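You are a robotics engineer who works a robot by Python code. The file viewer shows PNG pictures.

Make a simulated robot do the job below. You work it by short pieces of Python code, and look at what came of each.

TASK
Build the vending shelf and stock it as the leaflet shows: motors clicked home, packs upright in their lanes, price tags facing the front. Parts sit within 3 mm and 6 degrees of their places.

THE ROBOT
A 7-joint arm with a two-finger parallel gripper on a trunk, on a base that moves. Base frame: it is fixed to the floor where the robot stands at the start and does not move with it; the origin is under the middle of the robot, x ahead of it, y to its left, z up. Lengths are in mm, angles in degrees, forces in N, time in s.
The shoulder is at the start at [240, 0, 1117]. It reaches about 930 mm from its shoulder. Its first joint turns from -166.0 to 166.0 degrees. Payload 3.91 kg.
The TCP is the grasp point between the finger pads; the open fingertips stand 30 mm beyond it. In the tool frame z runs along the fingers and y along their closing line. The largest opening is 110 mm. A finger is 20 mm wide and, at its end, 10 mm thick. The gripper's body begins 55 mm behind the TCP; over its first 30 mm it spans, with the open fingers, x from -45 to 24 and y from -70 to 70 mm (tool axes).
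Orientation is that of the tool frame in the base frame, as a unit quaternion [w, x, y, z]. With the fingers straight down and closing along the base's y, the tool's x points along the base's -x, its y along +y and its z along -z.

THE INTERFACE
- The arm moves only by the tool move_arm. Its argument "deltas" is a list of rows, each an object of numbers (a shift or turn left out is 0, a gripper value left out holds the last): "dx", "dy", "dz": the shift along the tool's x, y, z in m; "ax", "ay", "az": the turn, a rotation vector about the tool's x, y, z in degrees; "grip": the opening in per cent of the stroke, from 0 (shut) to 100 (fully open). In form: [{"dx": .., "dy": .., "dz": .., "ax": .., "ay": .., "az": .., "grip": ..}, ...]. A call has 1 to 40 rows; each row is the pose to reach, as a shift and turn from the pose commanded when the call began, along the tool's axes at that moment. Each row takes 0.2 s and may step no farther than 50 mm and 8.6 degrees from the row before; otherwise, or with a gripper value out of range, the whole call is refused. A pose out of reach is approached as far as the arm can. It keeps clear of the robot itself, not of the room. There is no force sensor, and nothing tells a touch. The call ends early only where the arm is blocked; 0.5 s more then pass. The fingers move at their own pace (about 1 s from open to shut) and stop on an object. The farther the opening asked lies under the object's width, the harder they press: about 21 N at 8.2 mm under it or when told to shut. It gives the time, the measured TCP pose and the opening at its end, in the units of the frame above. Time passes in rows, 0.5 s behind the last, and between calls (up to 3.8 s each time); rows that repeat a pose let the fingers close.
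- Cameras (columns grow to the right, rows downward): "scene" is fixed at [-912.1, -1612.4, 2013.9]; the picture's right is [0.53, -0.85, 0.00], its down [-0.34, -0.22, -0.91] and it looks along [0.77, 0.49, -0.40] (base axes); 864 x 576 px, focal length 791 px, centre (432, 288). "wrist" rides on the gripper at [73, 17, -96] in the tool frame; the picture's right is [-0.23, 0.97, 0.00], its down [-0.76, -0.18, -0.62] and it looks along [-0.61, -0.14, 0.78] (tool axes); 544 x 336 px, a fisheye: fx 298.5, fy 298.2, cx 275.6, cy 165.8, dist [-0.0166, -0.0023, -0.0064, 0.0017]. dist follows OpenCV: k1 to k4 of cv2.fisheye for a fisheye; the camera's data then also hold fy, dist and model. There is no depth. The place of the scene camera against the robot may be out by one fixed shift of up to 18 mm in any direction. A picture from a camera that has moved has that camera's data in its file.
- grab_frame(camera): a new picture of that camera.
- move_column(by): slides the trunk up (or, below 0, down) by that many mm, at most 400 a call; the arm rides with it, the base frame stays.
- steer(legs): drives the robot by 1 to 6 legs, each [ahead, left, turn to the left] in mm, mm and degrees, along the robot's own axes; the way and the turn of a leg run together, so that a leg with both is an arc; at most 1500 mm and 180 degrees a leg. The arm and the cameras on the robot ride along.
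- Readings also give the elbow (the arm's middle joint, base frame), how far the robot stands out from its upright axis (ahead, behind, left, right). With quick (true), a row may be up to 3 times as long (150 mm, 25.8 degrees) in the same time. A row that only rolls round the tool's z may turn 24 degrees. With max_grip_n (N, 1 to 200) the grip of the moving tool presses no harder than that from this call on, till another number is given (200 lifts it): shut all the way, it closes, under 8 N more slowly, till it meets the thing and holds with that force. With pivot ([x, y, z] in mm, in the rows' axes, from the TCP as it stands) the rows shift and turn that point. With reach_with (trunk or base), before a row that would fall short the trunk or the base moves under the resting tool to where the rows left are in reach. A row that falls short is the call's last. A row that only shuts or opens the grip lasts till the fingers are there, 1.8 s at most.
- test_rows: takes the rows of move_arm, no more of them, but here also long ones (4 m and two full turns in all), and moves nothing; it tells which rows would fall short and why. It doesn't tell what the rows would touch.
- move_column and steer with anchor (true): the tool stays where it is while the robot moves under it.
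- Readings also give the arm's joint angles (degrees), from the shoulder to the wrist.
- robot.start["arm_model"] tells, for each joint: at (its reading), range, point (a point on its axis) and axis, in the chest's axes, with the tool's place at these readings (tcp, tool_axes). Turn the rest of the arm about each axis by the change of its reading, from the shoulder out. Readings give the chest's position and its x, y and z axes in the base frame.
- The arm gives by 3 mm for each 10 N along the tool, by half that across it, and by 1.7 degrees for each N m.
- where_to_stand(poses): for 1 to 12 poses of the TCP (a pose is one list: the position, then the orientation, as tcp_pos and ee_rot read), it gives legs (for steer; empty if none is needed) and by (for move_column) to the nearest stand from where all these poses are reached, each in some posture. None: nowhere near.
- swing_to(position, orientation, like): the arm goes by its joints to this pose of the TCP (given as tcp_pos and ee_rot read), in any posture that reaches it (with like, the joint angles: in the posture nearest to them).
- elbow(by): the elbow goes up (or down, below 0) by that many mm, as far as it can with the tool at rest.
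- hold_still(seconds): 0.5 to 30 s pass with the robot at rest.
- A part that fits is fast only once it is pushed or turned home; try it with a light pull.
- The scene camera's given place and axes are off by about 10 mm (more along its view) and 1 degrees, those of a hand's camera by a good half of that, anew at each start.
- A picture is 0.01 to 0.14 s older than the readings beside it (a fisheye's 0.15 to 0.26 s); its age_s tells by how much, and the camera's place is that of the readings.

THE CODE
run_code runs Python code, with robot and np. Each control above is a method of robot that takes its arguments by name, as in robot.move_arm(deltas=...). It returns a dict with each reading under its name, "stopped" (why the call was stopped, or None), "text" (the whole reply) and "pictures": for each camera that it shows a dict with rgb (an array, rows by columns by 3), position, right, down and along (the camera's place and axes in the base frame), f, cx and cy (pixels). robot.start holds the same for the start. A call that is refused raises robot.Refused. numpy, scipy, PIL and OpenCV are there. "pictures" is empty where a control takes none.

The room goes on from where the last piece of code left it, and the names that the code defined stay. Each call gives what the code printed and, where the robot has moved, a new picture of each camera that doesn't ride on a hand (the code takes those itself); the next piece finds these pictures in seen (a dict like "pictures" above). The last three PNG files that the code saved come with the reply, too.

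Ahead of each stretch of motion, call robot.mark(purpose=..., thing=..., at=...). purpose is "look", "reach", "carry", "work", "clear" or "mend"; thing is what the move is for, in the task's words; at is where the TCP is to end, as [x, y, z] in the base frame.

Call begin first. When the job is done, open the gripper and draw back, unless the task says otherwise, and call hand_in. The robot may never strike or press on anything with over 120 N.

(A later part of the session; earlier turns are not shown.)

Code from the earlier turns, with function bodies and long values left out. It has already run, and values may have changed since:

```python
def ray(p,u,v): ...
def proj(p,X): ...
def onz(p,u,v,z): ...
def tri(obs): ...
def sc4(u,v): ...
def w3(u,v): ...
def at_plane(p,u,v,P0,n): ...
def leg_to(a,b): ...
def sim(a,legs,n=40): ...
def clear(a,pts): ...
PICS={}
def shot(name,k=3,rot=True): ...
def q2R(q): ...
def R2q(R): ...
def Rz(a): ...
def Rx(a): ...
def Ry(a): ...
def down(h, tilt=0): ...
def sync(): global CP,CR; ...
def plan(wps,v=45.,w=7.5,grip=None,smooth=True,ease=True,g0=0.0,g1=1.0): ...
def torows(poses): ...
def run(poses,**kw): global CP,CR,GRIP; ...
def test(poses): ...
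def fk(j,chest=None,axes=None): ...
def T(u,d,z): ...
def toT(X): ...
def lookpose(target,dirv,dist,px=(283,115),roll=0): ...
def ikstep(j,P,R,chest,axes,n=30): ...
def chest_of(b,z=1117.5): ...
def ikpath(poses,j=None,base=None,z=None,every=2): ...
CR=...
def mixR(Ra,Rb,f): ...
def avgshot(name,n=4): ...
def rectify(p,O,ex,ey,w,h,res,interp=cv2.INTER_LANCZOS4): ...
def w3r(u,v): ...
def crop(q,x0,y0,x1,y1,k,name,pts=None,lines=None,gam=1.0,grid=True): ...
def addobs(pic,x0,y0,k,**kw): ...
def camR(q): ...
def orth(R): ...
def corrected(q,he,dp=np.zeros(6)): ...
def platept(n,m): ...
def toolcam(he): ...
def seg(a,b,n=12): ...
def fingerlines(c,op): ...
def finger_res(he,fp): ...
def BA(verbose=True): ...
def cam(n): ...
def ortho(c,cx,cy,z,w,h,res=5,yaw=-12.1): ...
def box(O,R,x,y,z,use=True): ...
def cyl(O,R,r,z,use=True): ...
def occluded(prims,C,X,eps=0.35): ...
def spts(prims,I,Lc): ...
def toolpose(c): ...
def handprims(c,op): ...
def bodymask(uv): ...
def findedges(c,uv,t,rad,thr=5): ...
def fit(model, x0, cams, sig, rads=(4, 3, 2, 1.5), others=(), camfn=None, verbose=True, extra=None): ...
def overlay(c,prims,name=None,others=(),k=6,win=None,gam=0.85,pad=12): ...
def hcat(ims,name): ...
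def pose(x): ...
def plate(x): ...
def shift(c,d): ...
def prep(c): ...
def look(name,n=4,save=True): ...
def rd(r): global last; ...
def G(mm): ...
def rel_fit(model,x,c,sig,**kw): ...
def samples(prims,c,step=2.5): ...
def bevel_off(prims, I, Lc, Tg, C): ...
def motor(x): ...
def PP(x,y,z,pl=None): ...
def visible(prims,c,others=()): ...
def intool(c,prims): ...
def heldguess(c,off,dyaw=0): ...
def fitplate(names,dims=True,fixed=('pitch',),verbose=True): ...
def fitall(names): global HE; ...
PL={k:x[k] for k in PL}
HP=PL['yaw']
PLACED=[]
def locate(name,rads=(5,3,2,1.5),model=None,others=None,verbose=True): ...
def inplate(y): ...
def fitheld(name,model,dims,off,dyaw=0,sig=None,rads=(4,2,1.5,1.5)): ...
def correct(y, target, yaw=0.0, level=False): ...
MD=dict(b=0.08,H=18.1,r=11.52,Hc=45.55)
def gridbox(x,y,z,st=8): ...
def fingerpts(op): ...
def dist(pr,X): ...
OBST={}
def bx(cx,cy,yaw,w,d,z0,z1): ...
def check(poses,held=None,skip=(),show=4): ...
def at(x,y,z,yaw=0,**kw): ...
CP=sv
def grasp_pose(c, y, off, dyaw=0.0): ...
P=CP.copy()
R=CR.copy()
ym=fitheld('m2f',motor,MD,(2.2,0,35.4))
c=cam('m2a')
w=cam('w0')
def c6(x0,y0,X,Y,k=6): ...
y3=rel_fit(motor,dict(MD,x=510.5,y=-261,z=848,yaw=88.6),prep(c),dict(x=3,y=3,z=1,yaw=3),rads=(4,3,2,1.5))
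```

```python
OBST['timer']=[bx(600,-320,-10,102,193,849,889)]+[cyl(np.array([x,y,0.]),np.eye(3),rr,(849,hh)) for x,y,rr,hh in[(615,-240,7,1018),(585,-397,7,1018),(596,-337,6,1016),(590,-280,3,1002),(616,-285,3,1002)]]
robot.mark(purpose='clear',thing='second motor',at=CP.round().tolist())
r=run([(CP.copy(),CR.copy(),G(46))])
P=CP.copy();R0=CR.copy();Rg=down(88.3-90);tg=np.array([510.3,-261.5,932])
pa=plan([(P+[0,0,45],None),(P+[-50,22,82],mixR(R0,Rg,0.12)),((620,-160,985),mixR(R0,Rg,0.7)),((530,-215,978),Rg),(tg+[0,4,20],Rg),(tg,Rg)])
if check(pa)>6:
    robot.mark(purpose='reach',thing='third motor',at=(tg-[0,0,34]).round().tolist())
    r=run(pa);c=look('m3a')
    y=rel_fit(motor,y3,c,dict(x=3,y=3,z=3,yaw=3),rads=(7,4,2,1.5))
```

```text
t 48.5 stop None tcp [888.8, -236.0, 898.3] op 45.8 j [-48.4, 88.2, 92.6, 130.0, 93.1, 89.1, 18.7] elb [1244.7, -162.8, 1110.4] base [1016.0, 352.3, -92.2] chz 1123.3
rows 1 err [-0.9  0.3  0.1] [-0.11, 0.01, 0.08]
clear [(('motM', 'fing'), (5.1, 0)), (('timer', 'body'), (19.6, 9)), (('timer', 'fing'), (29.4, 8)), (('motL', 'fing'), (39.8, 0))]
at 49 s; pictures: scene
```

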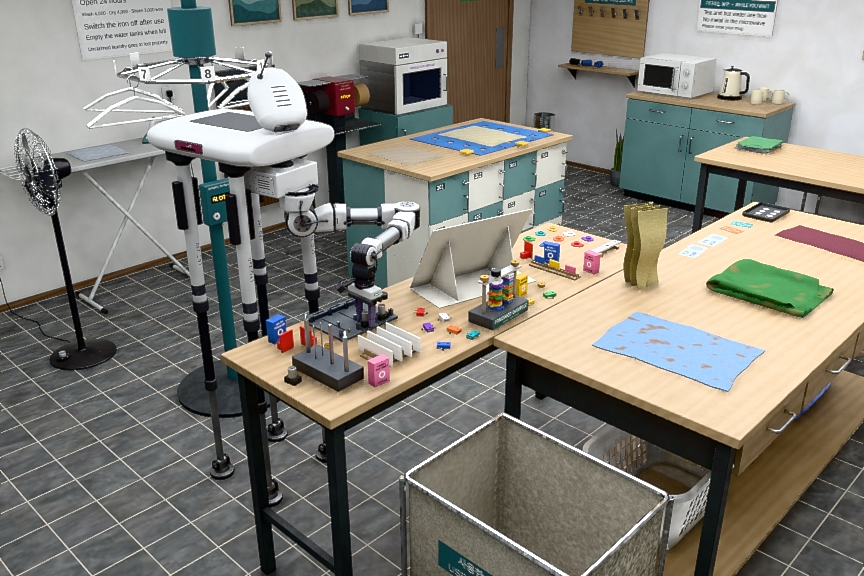

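```python
robot.mark(purpose='reach',thing='third motor',at=(tg-[0,0,34]).round().tolist())
r=run(pa);c=look('m3a')
y=rel_fit(motor,y3,c,dict(x=3,y=3,z=3,yaw=3),rads=(7,4,2,1.5))
overlay(c,motor(y),'c1',k=6,pad=20)
```

```text
t 51.7 stop None tcp [509.2, -260.5, 930.6] op 45.8 j [15.0, 93.8, 93.1, 72.5, 85.3, 88.3, 2.2] elb [865.8, -224.2, 1143.0] base [1016.1, 352.2, -92.2] chz 1123.0
rows 13 err [-1.1  1.  -1.4] [0.23, -0.12, 0.21]
m3a noise 6.1 camtool-cmd [-2.99, 0.73, -1.12] [0.15, -0.11, 0.06]
n 189 mad px 0.18 inl 0.96 x=511.40(0.08) y=-260.19(0.03) z=847.59(0.17) yaw=88.67(0.17)
 in tool frame [-3.92, 0.48, 83.3]
at 52 s; pictures: scene, w.png, c1.png
```

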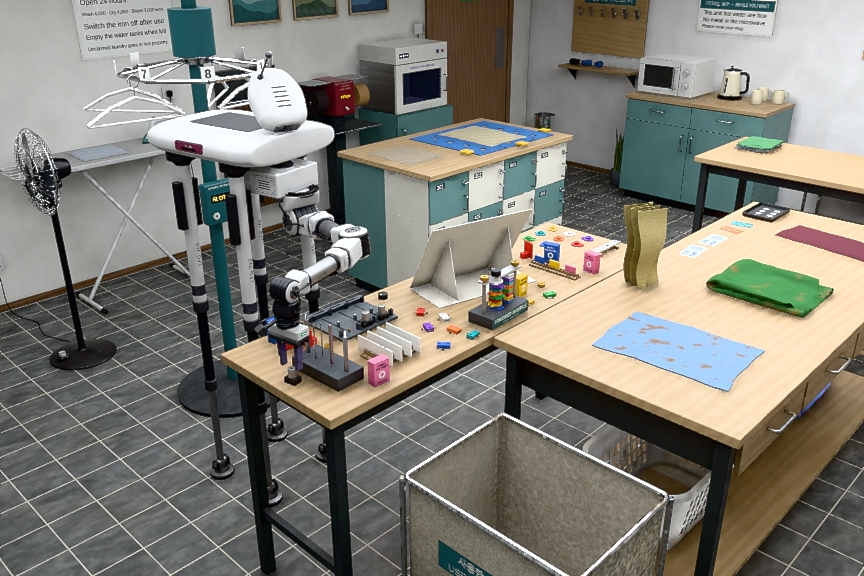

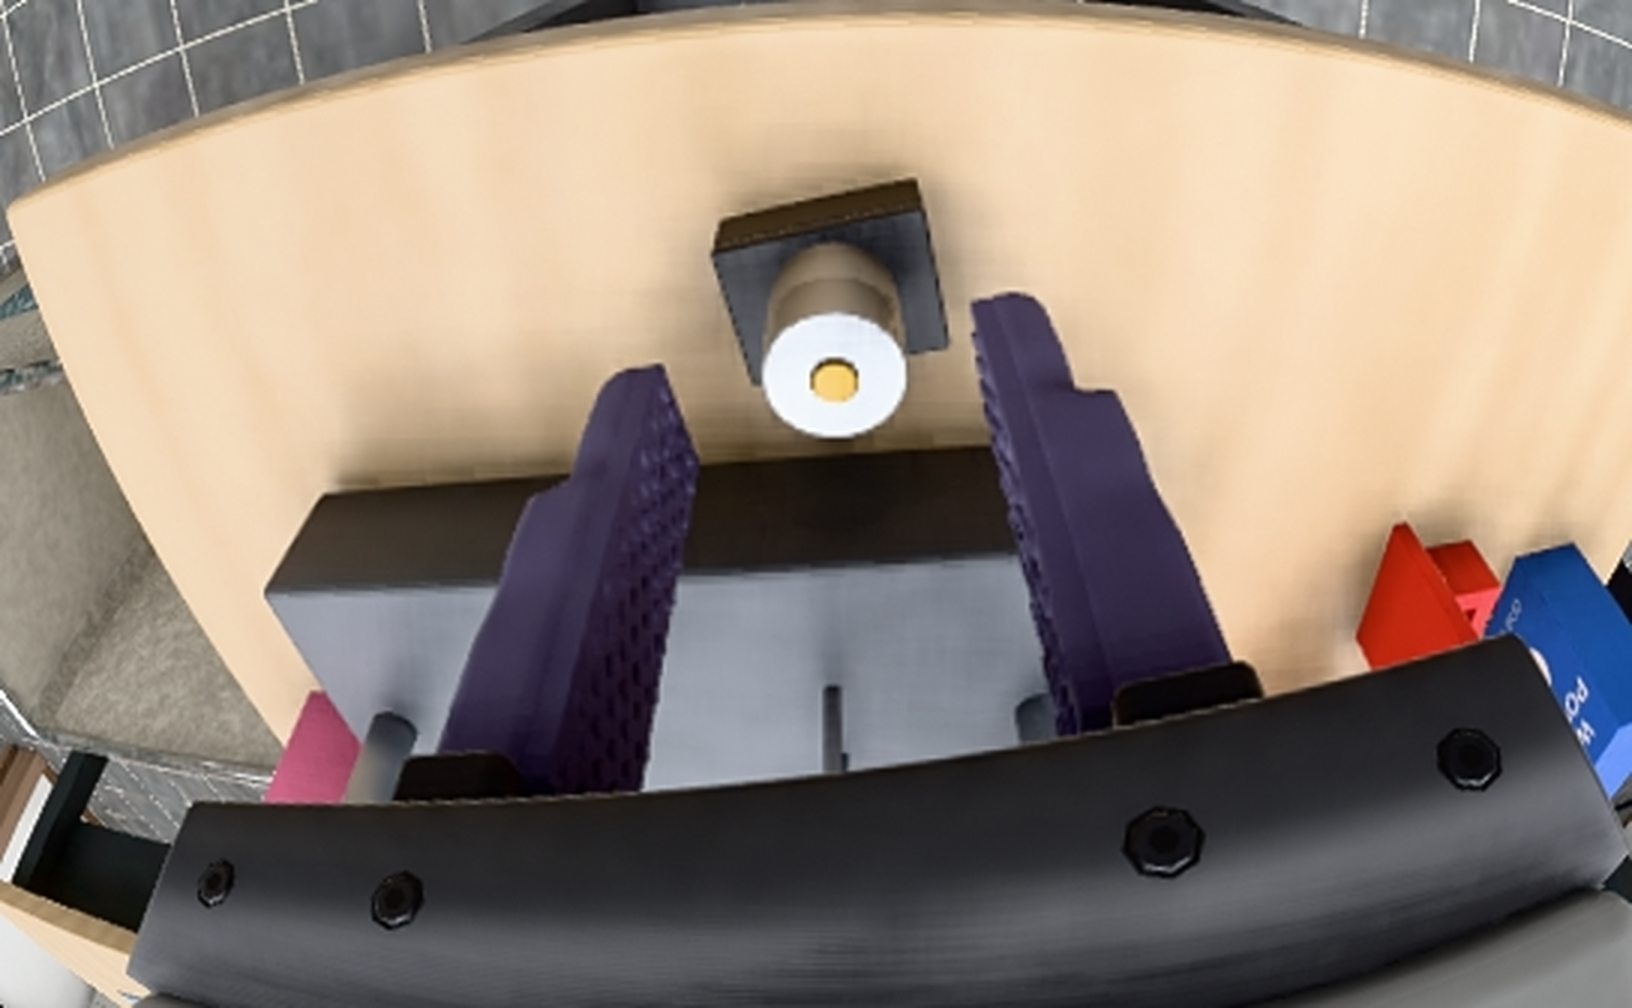

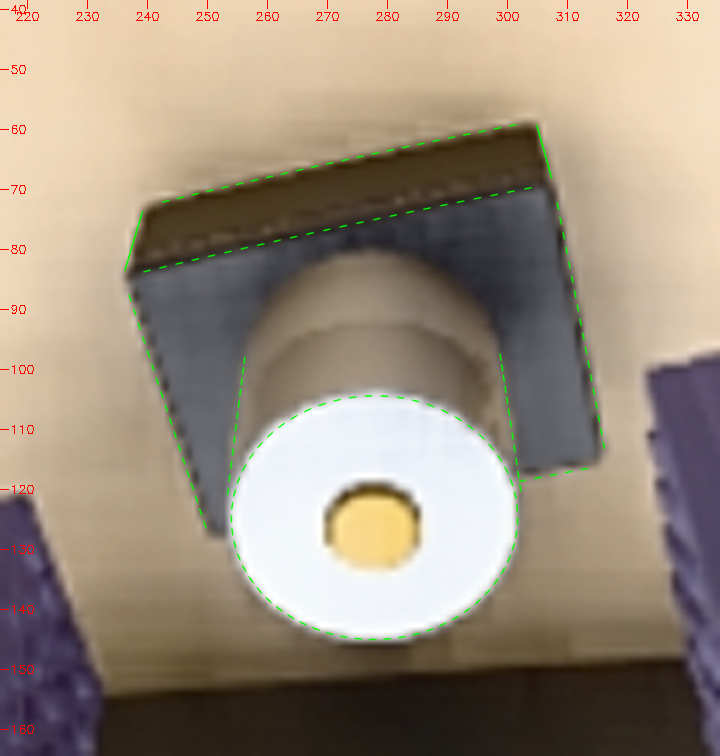

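```python
tg,Rg=grasp_pose(c,y,(0,0,51),-90)
pa=plan([(tg,Rg)],v=22);check(pa)
r=run(pa+[(tg,Rg,0)]);c=look('m3b',save=False);ym=fitheld('m3b',motor,MD,(0,0,51),dyaw=90,rads=(7,4,2,1.5))
overlay(c,motor(ym),'c1',k=6,pad=20)
```

```text
clear [(('timer', 'fing'), (28.2, 2)), (('timer', 'body'), (28.3, 2)), (('pushA', 'body'), (96.7, 2)), (('pinkA', 'body'), (120.2, 2))]
t 53.7 stop None tcp [512.8, -261.8, 899.4] op 23.1 j [14.3, 91.5, 94.9, 73.5, 87.1, 85.8, 1.6] elb [873.7, -223.4, 1129.5] base [1016.1, 352.2, -92.2] chz 1122.9
rows 4 err [-1.5 -0.7 -0.3] [0.11, -0.12, 0.25]
m3b noise 3.3 camtool-cmd [-2.8, -0.37, -0.08] [0.18, -0.08, 0.14]
n 148 mad px 0.16 inl 0.96 x=510.32(0.07) y=-261.39(0.04) z=848.46(0.11) yaw=88.36(0.16)
 in tool frame [1.23, -0.16, 51.17]
 in plate [-364.97, -153.14, -12.63] [100.41, -0.18, -0.07]
at 54 s; pictures: scene, c1.png
```

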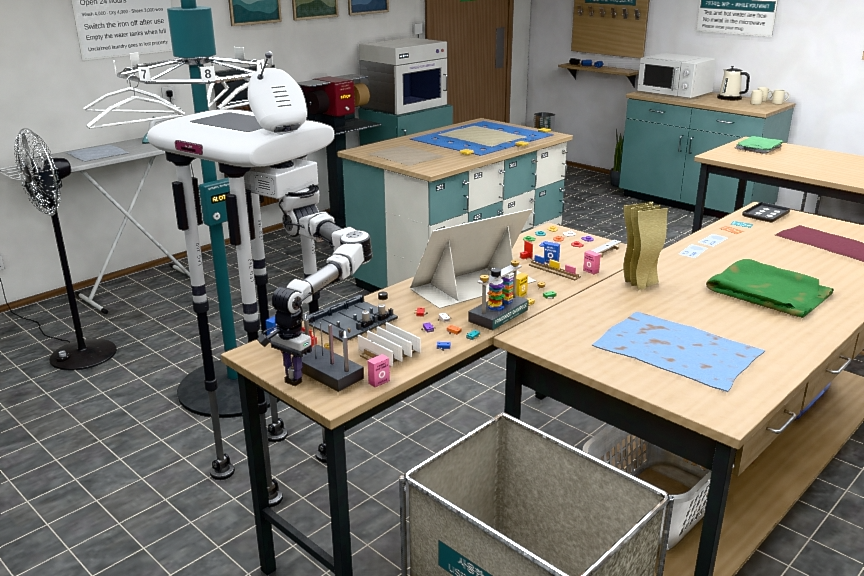

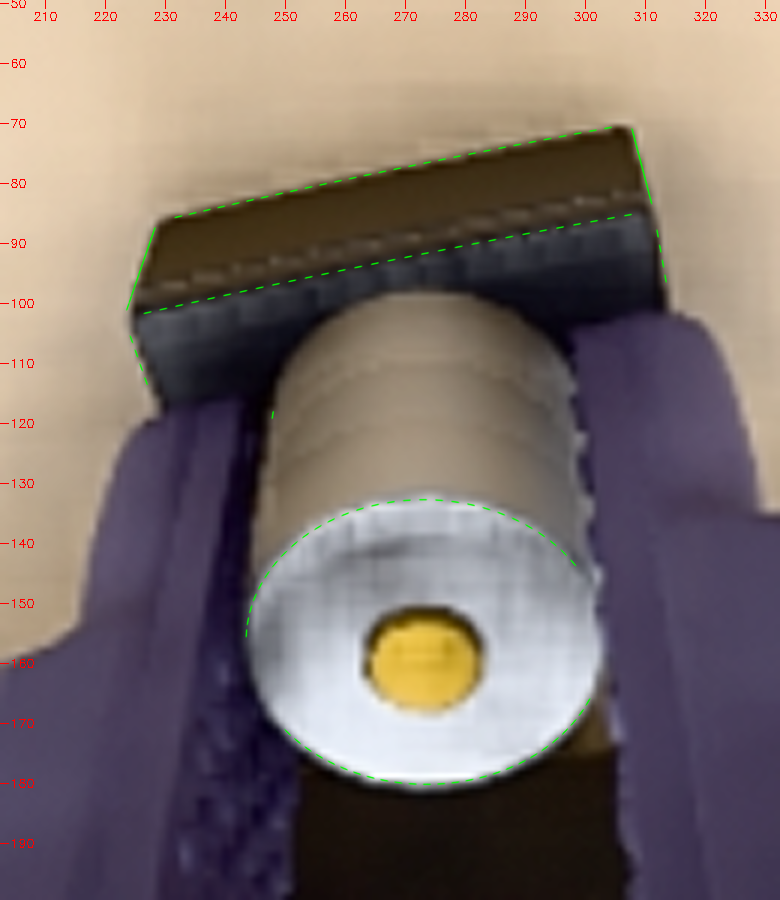

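```python
H3=np.array([1.2,-0.16,51.2])
Rg=down(HP-90);tg=PP(-70,-52.3,19)-Rg@H3+[-0.3,1.5,-0.7];R0=CR.copy();P=CP.copy()
pa=plan([(P+[0,3,45],None),(P+[22,50,90],mixR(R0,Rg,0.1)),((630,-160,995),mixR(R0,Rg,0.45)),(tg+[-55,25,55],mixR(R0,Rg,0.92)),(tg+[0,0,14],Rg),(tg,Rg)])
if check(pa,PICS['m3b']['held'])>6:
    robot.mark(purpose='carry',thing='third motor',at=(tg-[0,0,19]).round().tolist())
    r=run(pa);look('m3c');PICS['m3c']['held']=PICS['m3b']['held'];c=locate('m3c');ym=fitheld('m3c',motor,MD,H3,dyaw=90)
    overlay(c,plate(PL)+motor(ym),'c1',k=4,win=(100,0,544,260),others=sum(PLACED,[]))
```

```text
clear [(('timer', 'body'), (27.3, 1)), (('timer', 'held'), (27.3, 0)), (('pushB', 'held'), (29.4, 12)), (('timer', 'fing'), (30.6, 0))]
t 57.5 stop None tcp [820.8, -224.8, 930.7] op 23.1 j [-36.5, 87.4, 86.4, 126.9, 89.8, 94.3, 99.6] elb [1181.8, -203.5, 1106.2] base [1016.0, 352.2, -92.2] chz 1122.0
rows 17 err [ 1.4 -0.7  0.1] [0.09, 0.07, 0.12]
m3c noise 6.4 camtool-cmd [2.03, -1.72, -0.42] [0.14, 0.08, 0.01]
n 274 mad px 0.14 inl 0.95 c0=0.36(0.15) c1=-0.94(0.23) c2=4.27(0.09) c3=0.00(0.08) c4=-0.11(0.04) c5=0.39(0.03)
 tool-cmd [3.0, -2.87, 3.78] [0.15, -0.03, 0.4]
n 148 mad px 0.19 inl 0.96 x=822.57(0.05) y=-225.70(0.07) z=882.63(0.13) yaw=-11.94(0.16)
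 in tool frame [1.09, -0.12, 51.75]
 in plate [-67.05, -53.05, 21.54] [0.11, -0.0, 0.15]
at 58 s; pictures: scene, w.png, c1.png
```

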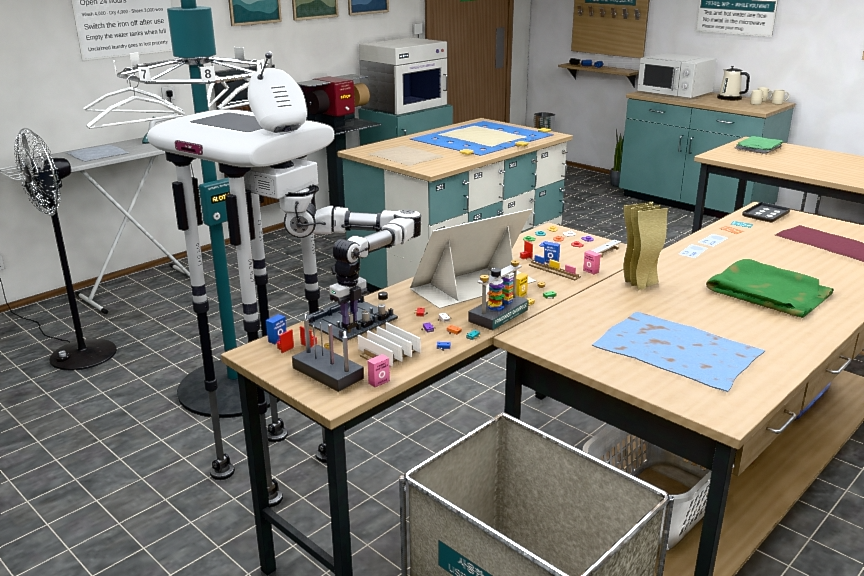

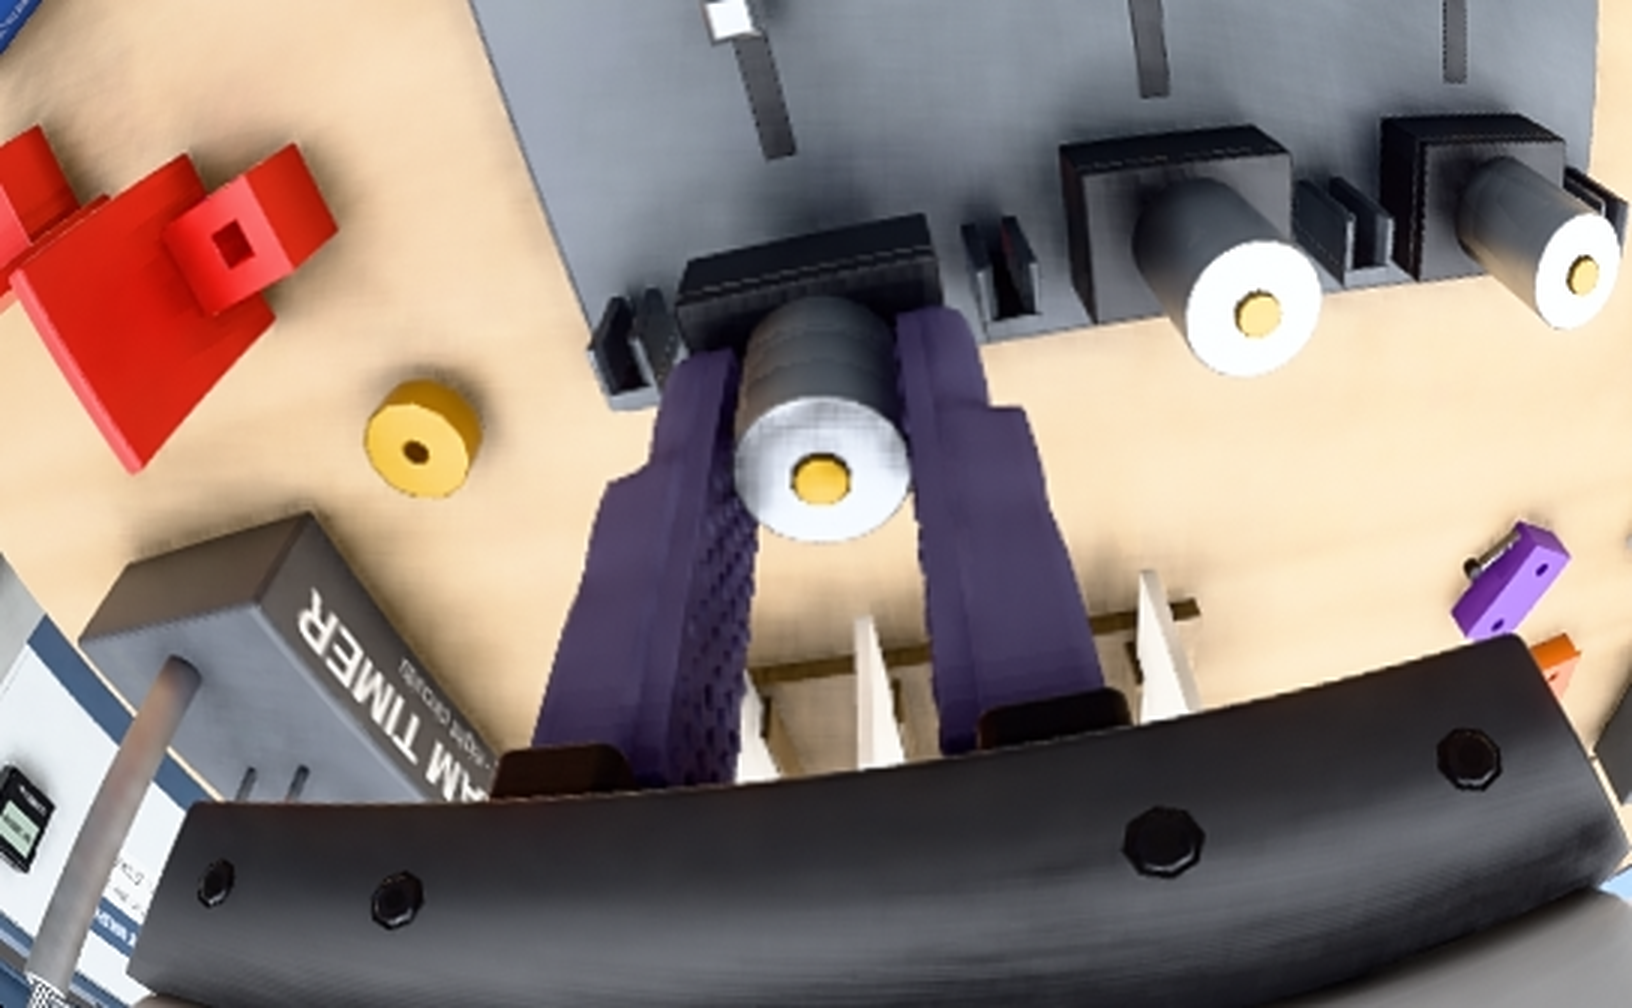

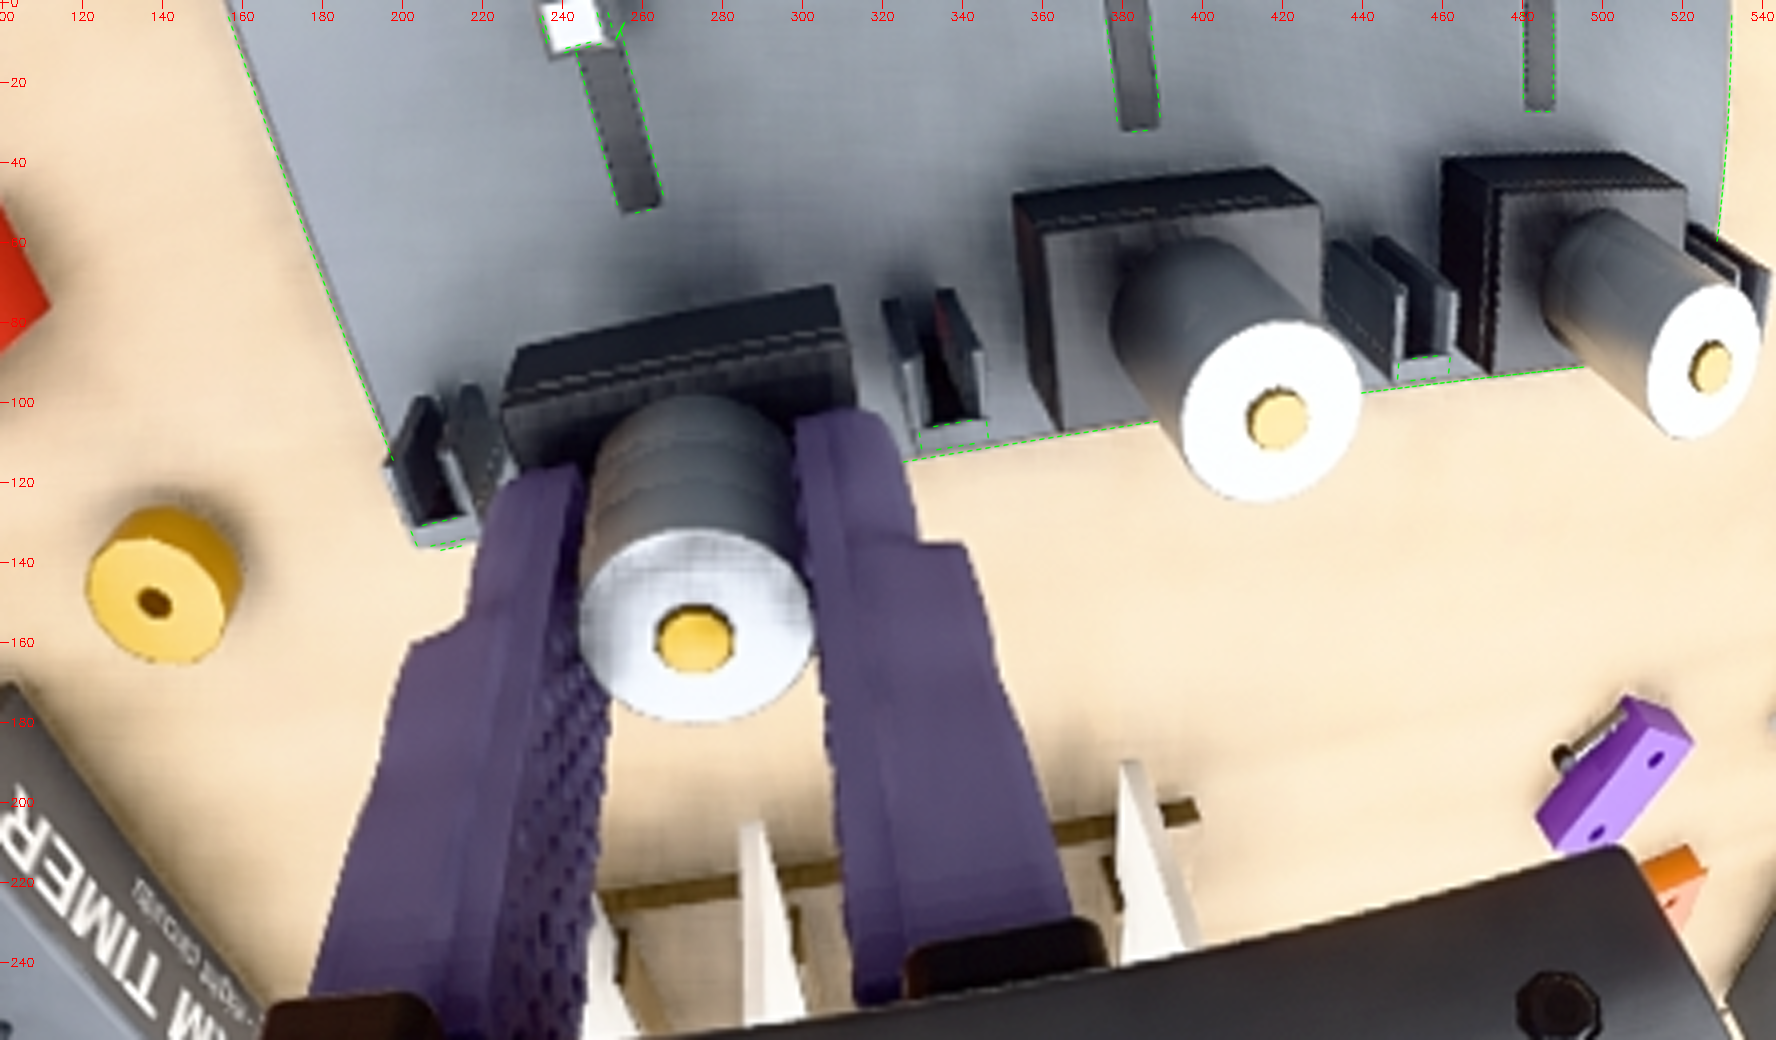

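```python
for xx in(0,70):
    yy=fit(motor,at(xx,-52.3,0,**MD),[c],dict(x=2,y=2,z=2,yaw=1),rads=(3,2,1.5),others=plate(PL)[1:],verbose=True);print(inplate(yy))
c2=locate('m3c',model=plate(PL)+sum(PLACED,[]),others=[]);ym2=fitheld('m3c',motor,MD,H3,dyaw=90)
```

```text
n 212 mad px 0.17 inl 0.91 x=888.55(0.05) y=-239.51(0.09) z=860.48(0.19) yaw=-12.25(0.15)
(array([  0.4, -52.8,  -0.6]), array([-0.2,  0. ,  0. ]))
n 165 mad px 0.16 inl 0.93 x=957.73(0.16) y=-254.19(0.14) z=860.52(0.23) yaw=-11.34(0.20)
(array([ 71.1, -52.7,  -0.6]), array([0.7, 0. , 0. ]))
n 653 mad px 0.26 inl 0.9 c0=0.22(0.10) c1=-0.99(0.13) c2=4.13(0.07) c3=0.07(0.05) c4=-0.15(0.03) c5=0.33(0.03)
 tool-cmd [2.85, -2.79, 3.55] [0.21, -0.08, 0.34]
n 148 mad px 0.19 inl 0.96 x=822.47(0.05) y=-225.57(0.07) z=882.39(0.13) yaw=-12.00(0.16)
 in tool frame [1.09, -0.12, 51.75]
 in plate [-67.18, -52.94, 21.3] [0.05, -0.03, 0.22]
at 58 s; pictures: none, as the robot has not moved
```

```python
P,R=correct(ym2,(-69.9,-52.5,6))
robot.mark(purpose='work',thing='third motor',at=(P-[0,0,6]).round().tolist())
r=run([(P+[0,0,12],R,None),(P+[0,0,9],R,None),(P+[0,0,4],R,None),(P,R,None)])
look('m3d',save=False);PICS['m3d']['held']=PICS['m3c']['held'];c=locate('m3d',model=plate(PL)+sum(PLACED,[]),others=[]);ym=fitheld('m3d',motor,MD,H3,dyaw=90)
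```

```text
t 58.6 stop None tcp [817.4, -223.5, 915.9] op 23.1 j [-36.1, 86.5, 88.5, 126.8, 91.8, 93.2, 99.2] elb [1177.8, -207.1, 1101.6] base [1016.1, 352.2, -92.2] chz 1122.0
rows 4 err [ 0.5 -0.4  0.6] [0.23, -0.11, 0.24]
m3d noise 2.3 camtool-cmd [1.97, -0.99, -0.35] [0.07, 0.04, 0.14]
n 583 mad px 0.23 inl 0.86 c0=0.14(0.09) c1=-1.64(0.13) c2=3.52(0.06) c3=0.28(0.05) c4=-0.07(0.03) c5=0.22(0.03)
 tool-cmd [2.46, -2.33, 2.82] [0.35, -0.02, 0.37]
n 148 mad px 0.16 inl 0.99 x=819.48(0.05) y=-223.92(0.06) z=866.45(0.13) yaw=-12.00(0.15)
 in tool frame [1.15, -0.12, 51.66]
 in plate [-70.45, -51.95, 5.36] [0.05, 0.05, 0.35]
at 59 s; pictures: scene
```

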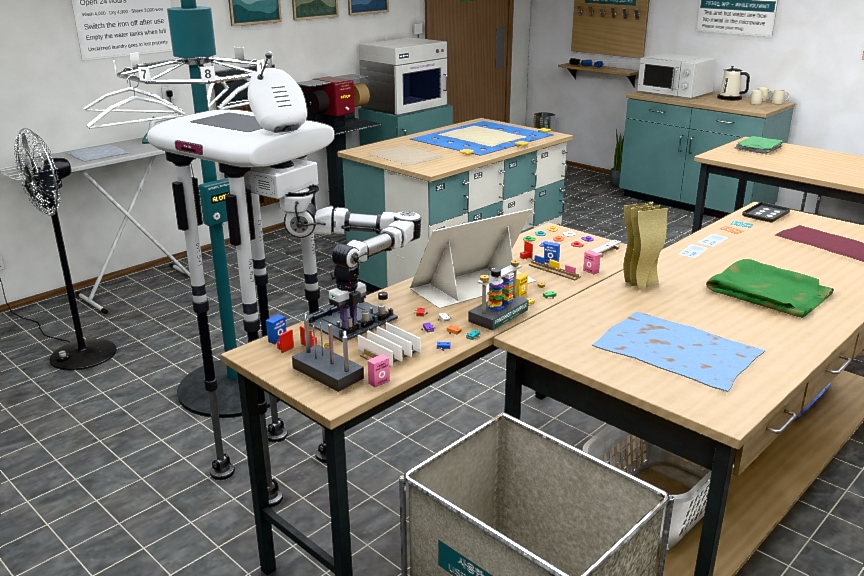

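```python
P=CP.copy();R=CR.copy()
r=run([(P-[0,0,d],R,None) for d in(4,8,11,12.5,12.5,12.5,7,3.0)])
look('m3f',save=False);PICS['m3f']['held']=PICS['m3c']['held'];c=locate('m3f',model=plate(PL)+sum(PLACED,[]),others=[]);ym=fitheld('m3f',motor,MD,H3,dyaw=90)
```

```text
t 60.5 stop None tcp [818.2, -224.5, 912.2] op 23.1 j [-36.0, 85.3, 89.1, 126.9, 93.4, 93.6, 99.0] elb [1178.7, -207.6, 1098.9] base [1016.1, 352.2, -92.2] chz 1125.2
rows 8 err [ 1.3 -1.4 -0.1] [-0.07, 0.09, 0.33]
m3f noise 3.6 camtool-cmd [3.59, -2.22, -1.32] [-0.32, 0.02, 0.3]
n 574 mad px 0.24 inl 0.84 c0=-1.39(0.09) c1=-0.75(0.12) c2=0.89(0.06) c3=0.36(0.06) c4=-0.12(0.03) c5=0.13(0.03)
 tool-cmd [2.53, -2.5, -0.9] [0.05, -0.1, 0.44]
n 147 mad px 0.13 inl 0.99 x=819.68(0.05) y=-224.39(0.06) z=860.71(0.12) yaw=-12.09(0.15)
 in tool frame [1.14, -0.06, 50.67]
 in plate [-70.16, -52.37, -0.37] [-0.04, -0.09, 0.07]
at 60 s; pictures: scene
```

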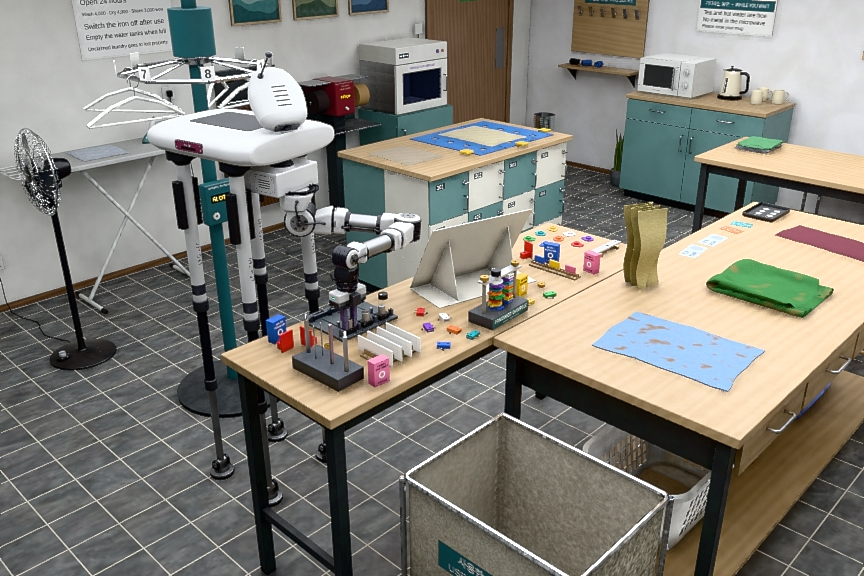

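```python
PLACED.append(motor(at(-70,-52.3,0,**MD)));OBST['motR']=PLACED[-1]
def pusher(x):
    O,R=pose(x);w=x['w']/2;b=x['bw']/2;h=x['hw']/2
    return [box(O,R,(-w,w),(x['y0'],x['y0']+x['t']),(0,x['H'])),box(O,R,(-b,b),(-x['yb'],x['y0']),(0,x['Hb'])),box(O,R,(-h,h),(-h,h),(x['Hb'],x['Hb']+0.1),'top')]
c=cam('m3c')
for n,uv in dict(hole=(233,243)).items(): print(n,tri([(c,*w3(*uv)),(cam('p1'),*w3(270,342))]))
print('B top corners',tri([(c,*w3(135,470)),(cam('p1'),*w3(195,465))]),tri([(c,*w3(17,278)),(cam('p1'),*w3(146,345))]))
print('A top corners',tri([(cam('m1a'),*w3(1272,248)),(cam('a1'),*c6(250,0,572,686))]),tri([(cam('m1a'),*w3(1515,112)),(cam('a1'),*c6(250,0,816,622))]))
print('A hole',tri([(cam('m1b'),*w3(1385,72)),(cam('a1'),*c6(250,0,625,472))]))
```

```text
hole (array([ 717.3, -158.9,  870.1]), [0.2813610650295244, 0.28136106502950176])
B top corners (array([ 691.4, -180. ,  908.1]), [0.17038283402999452, 0.17038283403001278]) (array([ 698.1, -132.8,  907.9]), [0.21299984318884968, 0.21299984318872622])
A top corners (array([ 622.6, -125.7,  900.6]), [0.1835558454405774, 0.18355584544068212]) (array([ 671.4, -126.4,  906.2]), [0.2850044805591609, 0.285004480559094])
A hole (array([ 648.1, -101.4,  869.2]), [0.2562847707972583, 0.2562847707973329])
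at 60 s; pictures: none, as the robot has not moved
```

```python
def joint(model,x0,sig,names,rads=(4,3,2,1.5),others=(),ps=0.7):
    cs=[prep(cam(n)) for n in names];x0=dict(x0);sig=dict(sig);k0=list(x0)
    for i in range(len(cs)):
        for j in range(6): x0[f'c{i}_{j}']=0.;sig[f'c{i}_{j}']=ps if j<3 else 0.1
    cf=lambda x,i:shift(cs[i],[x[f'c{i}_{j}'] for j in range(6)])
    x=fit(model,x0,cs,sig,rads=rads,camfn=cf,others=others,verbose=False)
    print({k:round(x[k],2) for k in k0 if k in sig})
    return {k:x[k] for k in k0},[cf(x,i) for i in range(len(cs))]
PD=dict(w=49,y0=19.5,t=5.5,H=58,bw=24,yb=12,Hb=20,hw=9.5)
sg=dict(x=2,y=2,z=1.5,yaw=3,w=2,y0=2,t=1,H=3,bw=1,yb=1,Hb=2,hw=1)
for n in['m1b']:
    c=prep(cam(n));PICS[n]['held']=intool(c,motor(dict(MD,**heldguess(c,(0.3,-.1,35)))))
PB,cs=joint(pusher,dict(PD,x=717.3,y=-158.9,z=849.5,yaw=82),sg,['m3c','p1','m3f'],others=OBST['pushA'][:0])
hcat([overlay(c,pusher(PB),k=5) for c in cs],'c1')
PA,cs=joint(pusher,dict(PB,x=648,y=-101.2,z=849,yaw=179),sg,['m1a','a1','b1','m1b'],others=OBST['blueA'])
hcat([overlay(c,pusher(PA),k=4,others=OBST['blueA']) for c in cs],'c2')
```

```text
{'w': 48.81, 'y0': 18.38, 't': 5.84, 'H': 60.04, 'bw': 23.44, 'yb': 11.71, 'Hb': 21.05, 'hw': 8.87, 'x': 717.81, 'y': -158.72, 'z': 849.67, 'yaw': 82.08}
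{'w': 48.84, 'y0': 18.57, 't': 5.3, 'H': 62.41, 'bw': 24.41, 'yb': 12.05, 'Hb': 20.71, 'hw': 9.49, 'x': 649.33, 'y': -102.18, 'z': 845.81, 'yaw': 173.97}
at 60 s; pictures: c1.png, c2.png
```

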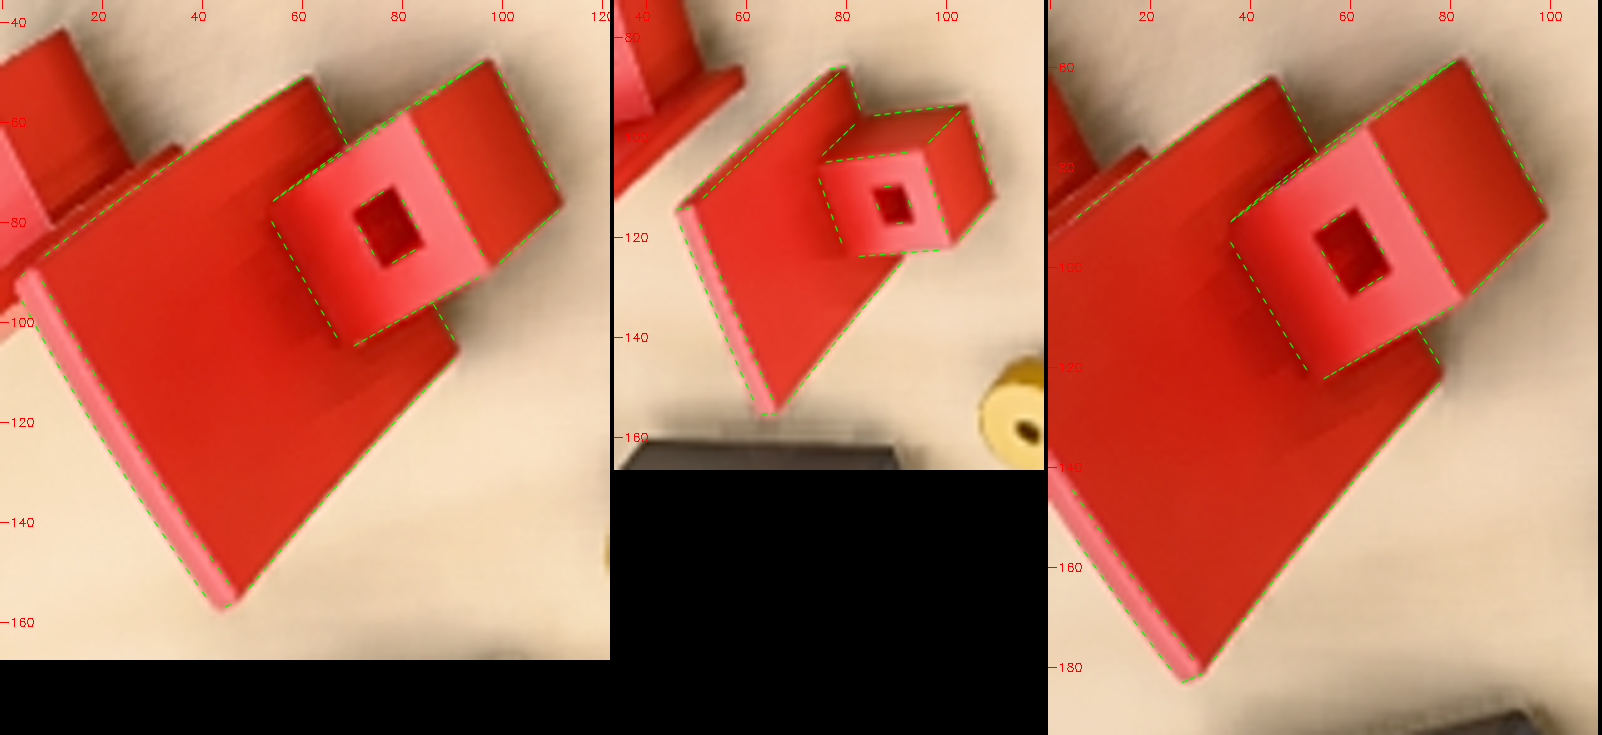

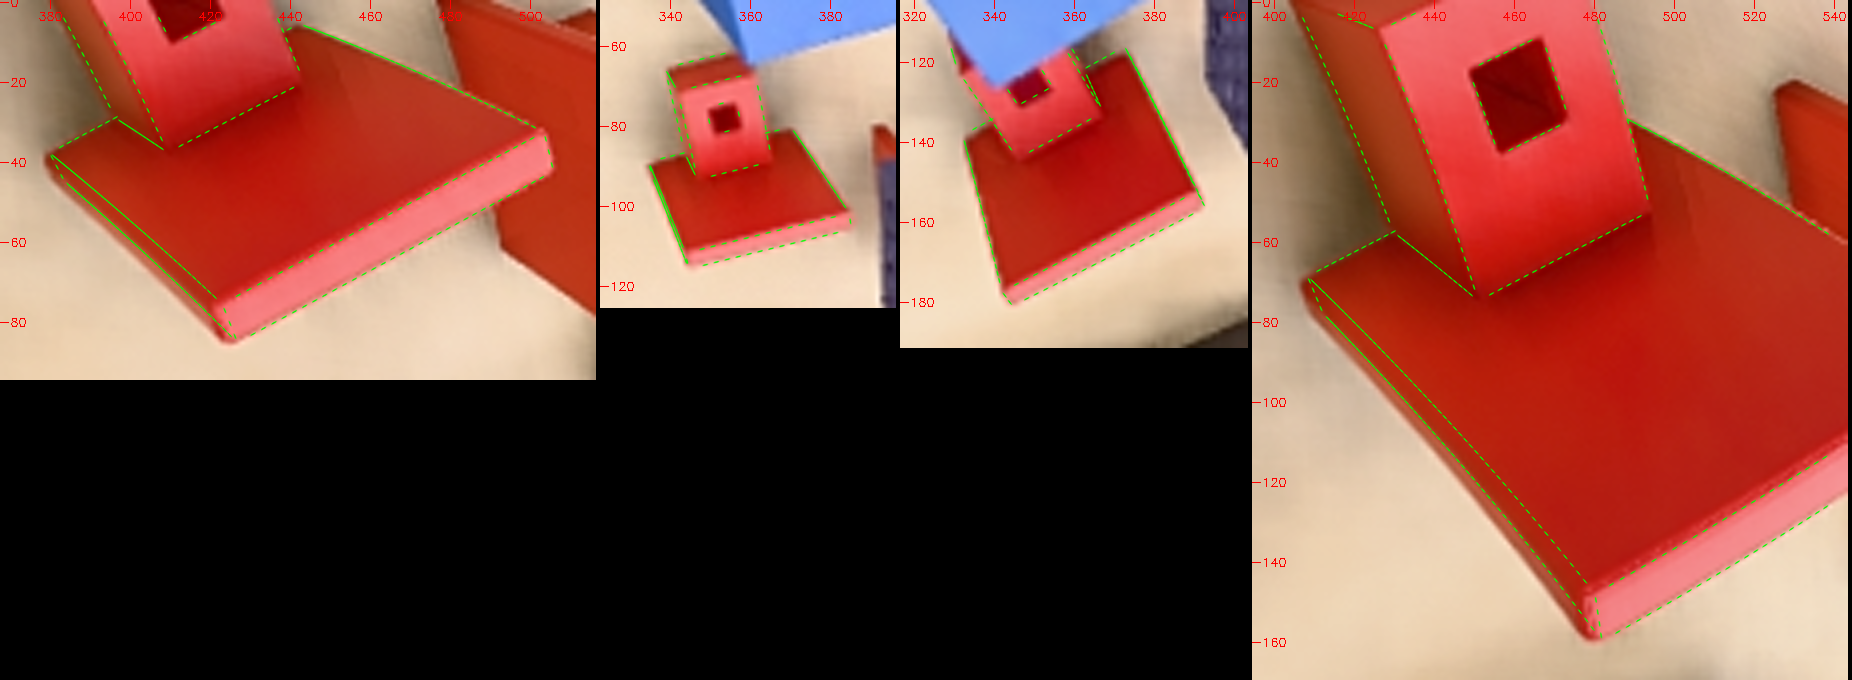

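```python
PD=dict(w=49.2,y0=18.35,t=5.6,H=60.8,bw=23.9,yb=11.9,Hb=21,hw=9.2)
PB.update(PD);PA.update(PD);PA.update(z=848.5,x=648.6,y=-101.6)
OBST['pushA']=pusher(PA)[:2];OBST['pushB']=pusher(PB)[:2]
robot.mark(purpose='clear',thing='third motor',at=CP.round().tolist())
r=run([(CP.copy(),CR.copy(),G(42))])
P=CP.copy();R0=CR.copy();Rg=down(PB['yaw']-90);tg=np.array([PB['x'],PB['y'],922])
pa=plan([(P+[0,0,36],None),(P+[-30,20,50],mixR(R0,Rg,0.3)),(tg+[12,-6,22],mixR(R0,Rg,0.9)),(tg,Rg)],w=8.2)
if check(pa)>3:
    robot.mark(purpose='reach',thing='first pusher',at=(tg-[0,0,38]).round().tolist())
    r=run(pa);c=look('pBa')
    y=rel_fit(pusher,PB,c,dict(x=3,y=3,z=3,yaw=3),rads=(8,4,2,1.5))
    overlay(c,pusher(y),'c1',k=6,pad=20)
```

```text
t 61.3 stop None tcp [818.1, -224.9, 910.9] op 38.4 j [-36.0, 85.4, 89.1, 126.9, 93.2, 93.6, 99.4] elb [1179.7, -205.4, 1097.1] base [1016.1, 352.2, -92.2] chz 1125.3
rows 1 err [ 1.2 -1.8 -1.4] [-0.02, -0.16, -0.08]
clear [(('motR', 'fing'), (5.9, 0)), (('pushB', 'fing'), (8.3, 13)), (('motM', 'fing'), (24.5, 0)), (('pushA', 'fing'), (41.1, 13))]
t 64.5 stop None tcp [717.5, -158.5, 922.9] op 41.9 j [-17.5, 89.2, 89.6, 124.8, 90.2, 91.1, -11.5] elb [1068.3, -244.3, 1126.2] base [1016.1, 352.2, -92.2] chz 1127.3
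rows 14 err [-0.3  0.2  0.9] [0.08, -0.47, 0.24]
pBa noise 3.7 camtool-cmd [-2.21, -0.1, -0.65] [0.24, -0.39, 0.03]
n 150 mad px 0.12 inl 0.96 x=714.18(0.05) y=-156.21(0.04) z=857.34(0.11) yaw=82.19(0.11)
 in tool frame [2.15, 2.07, 64.01]
at 64 s; pictures: scene, w.png, c1.png
```

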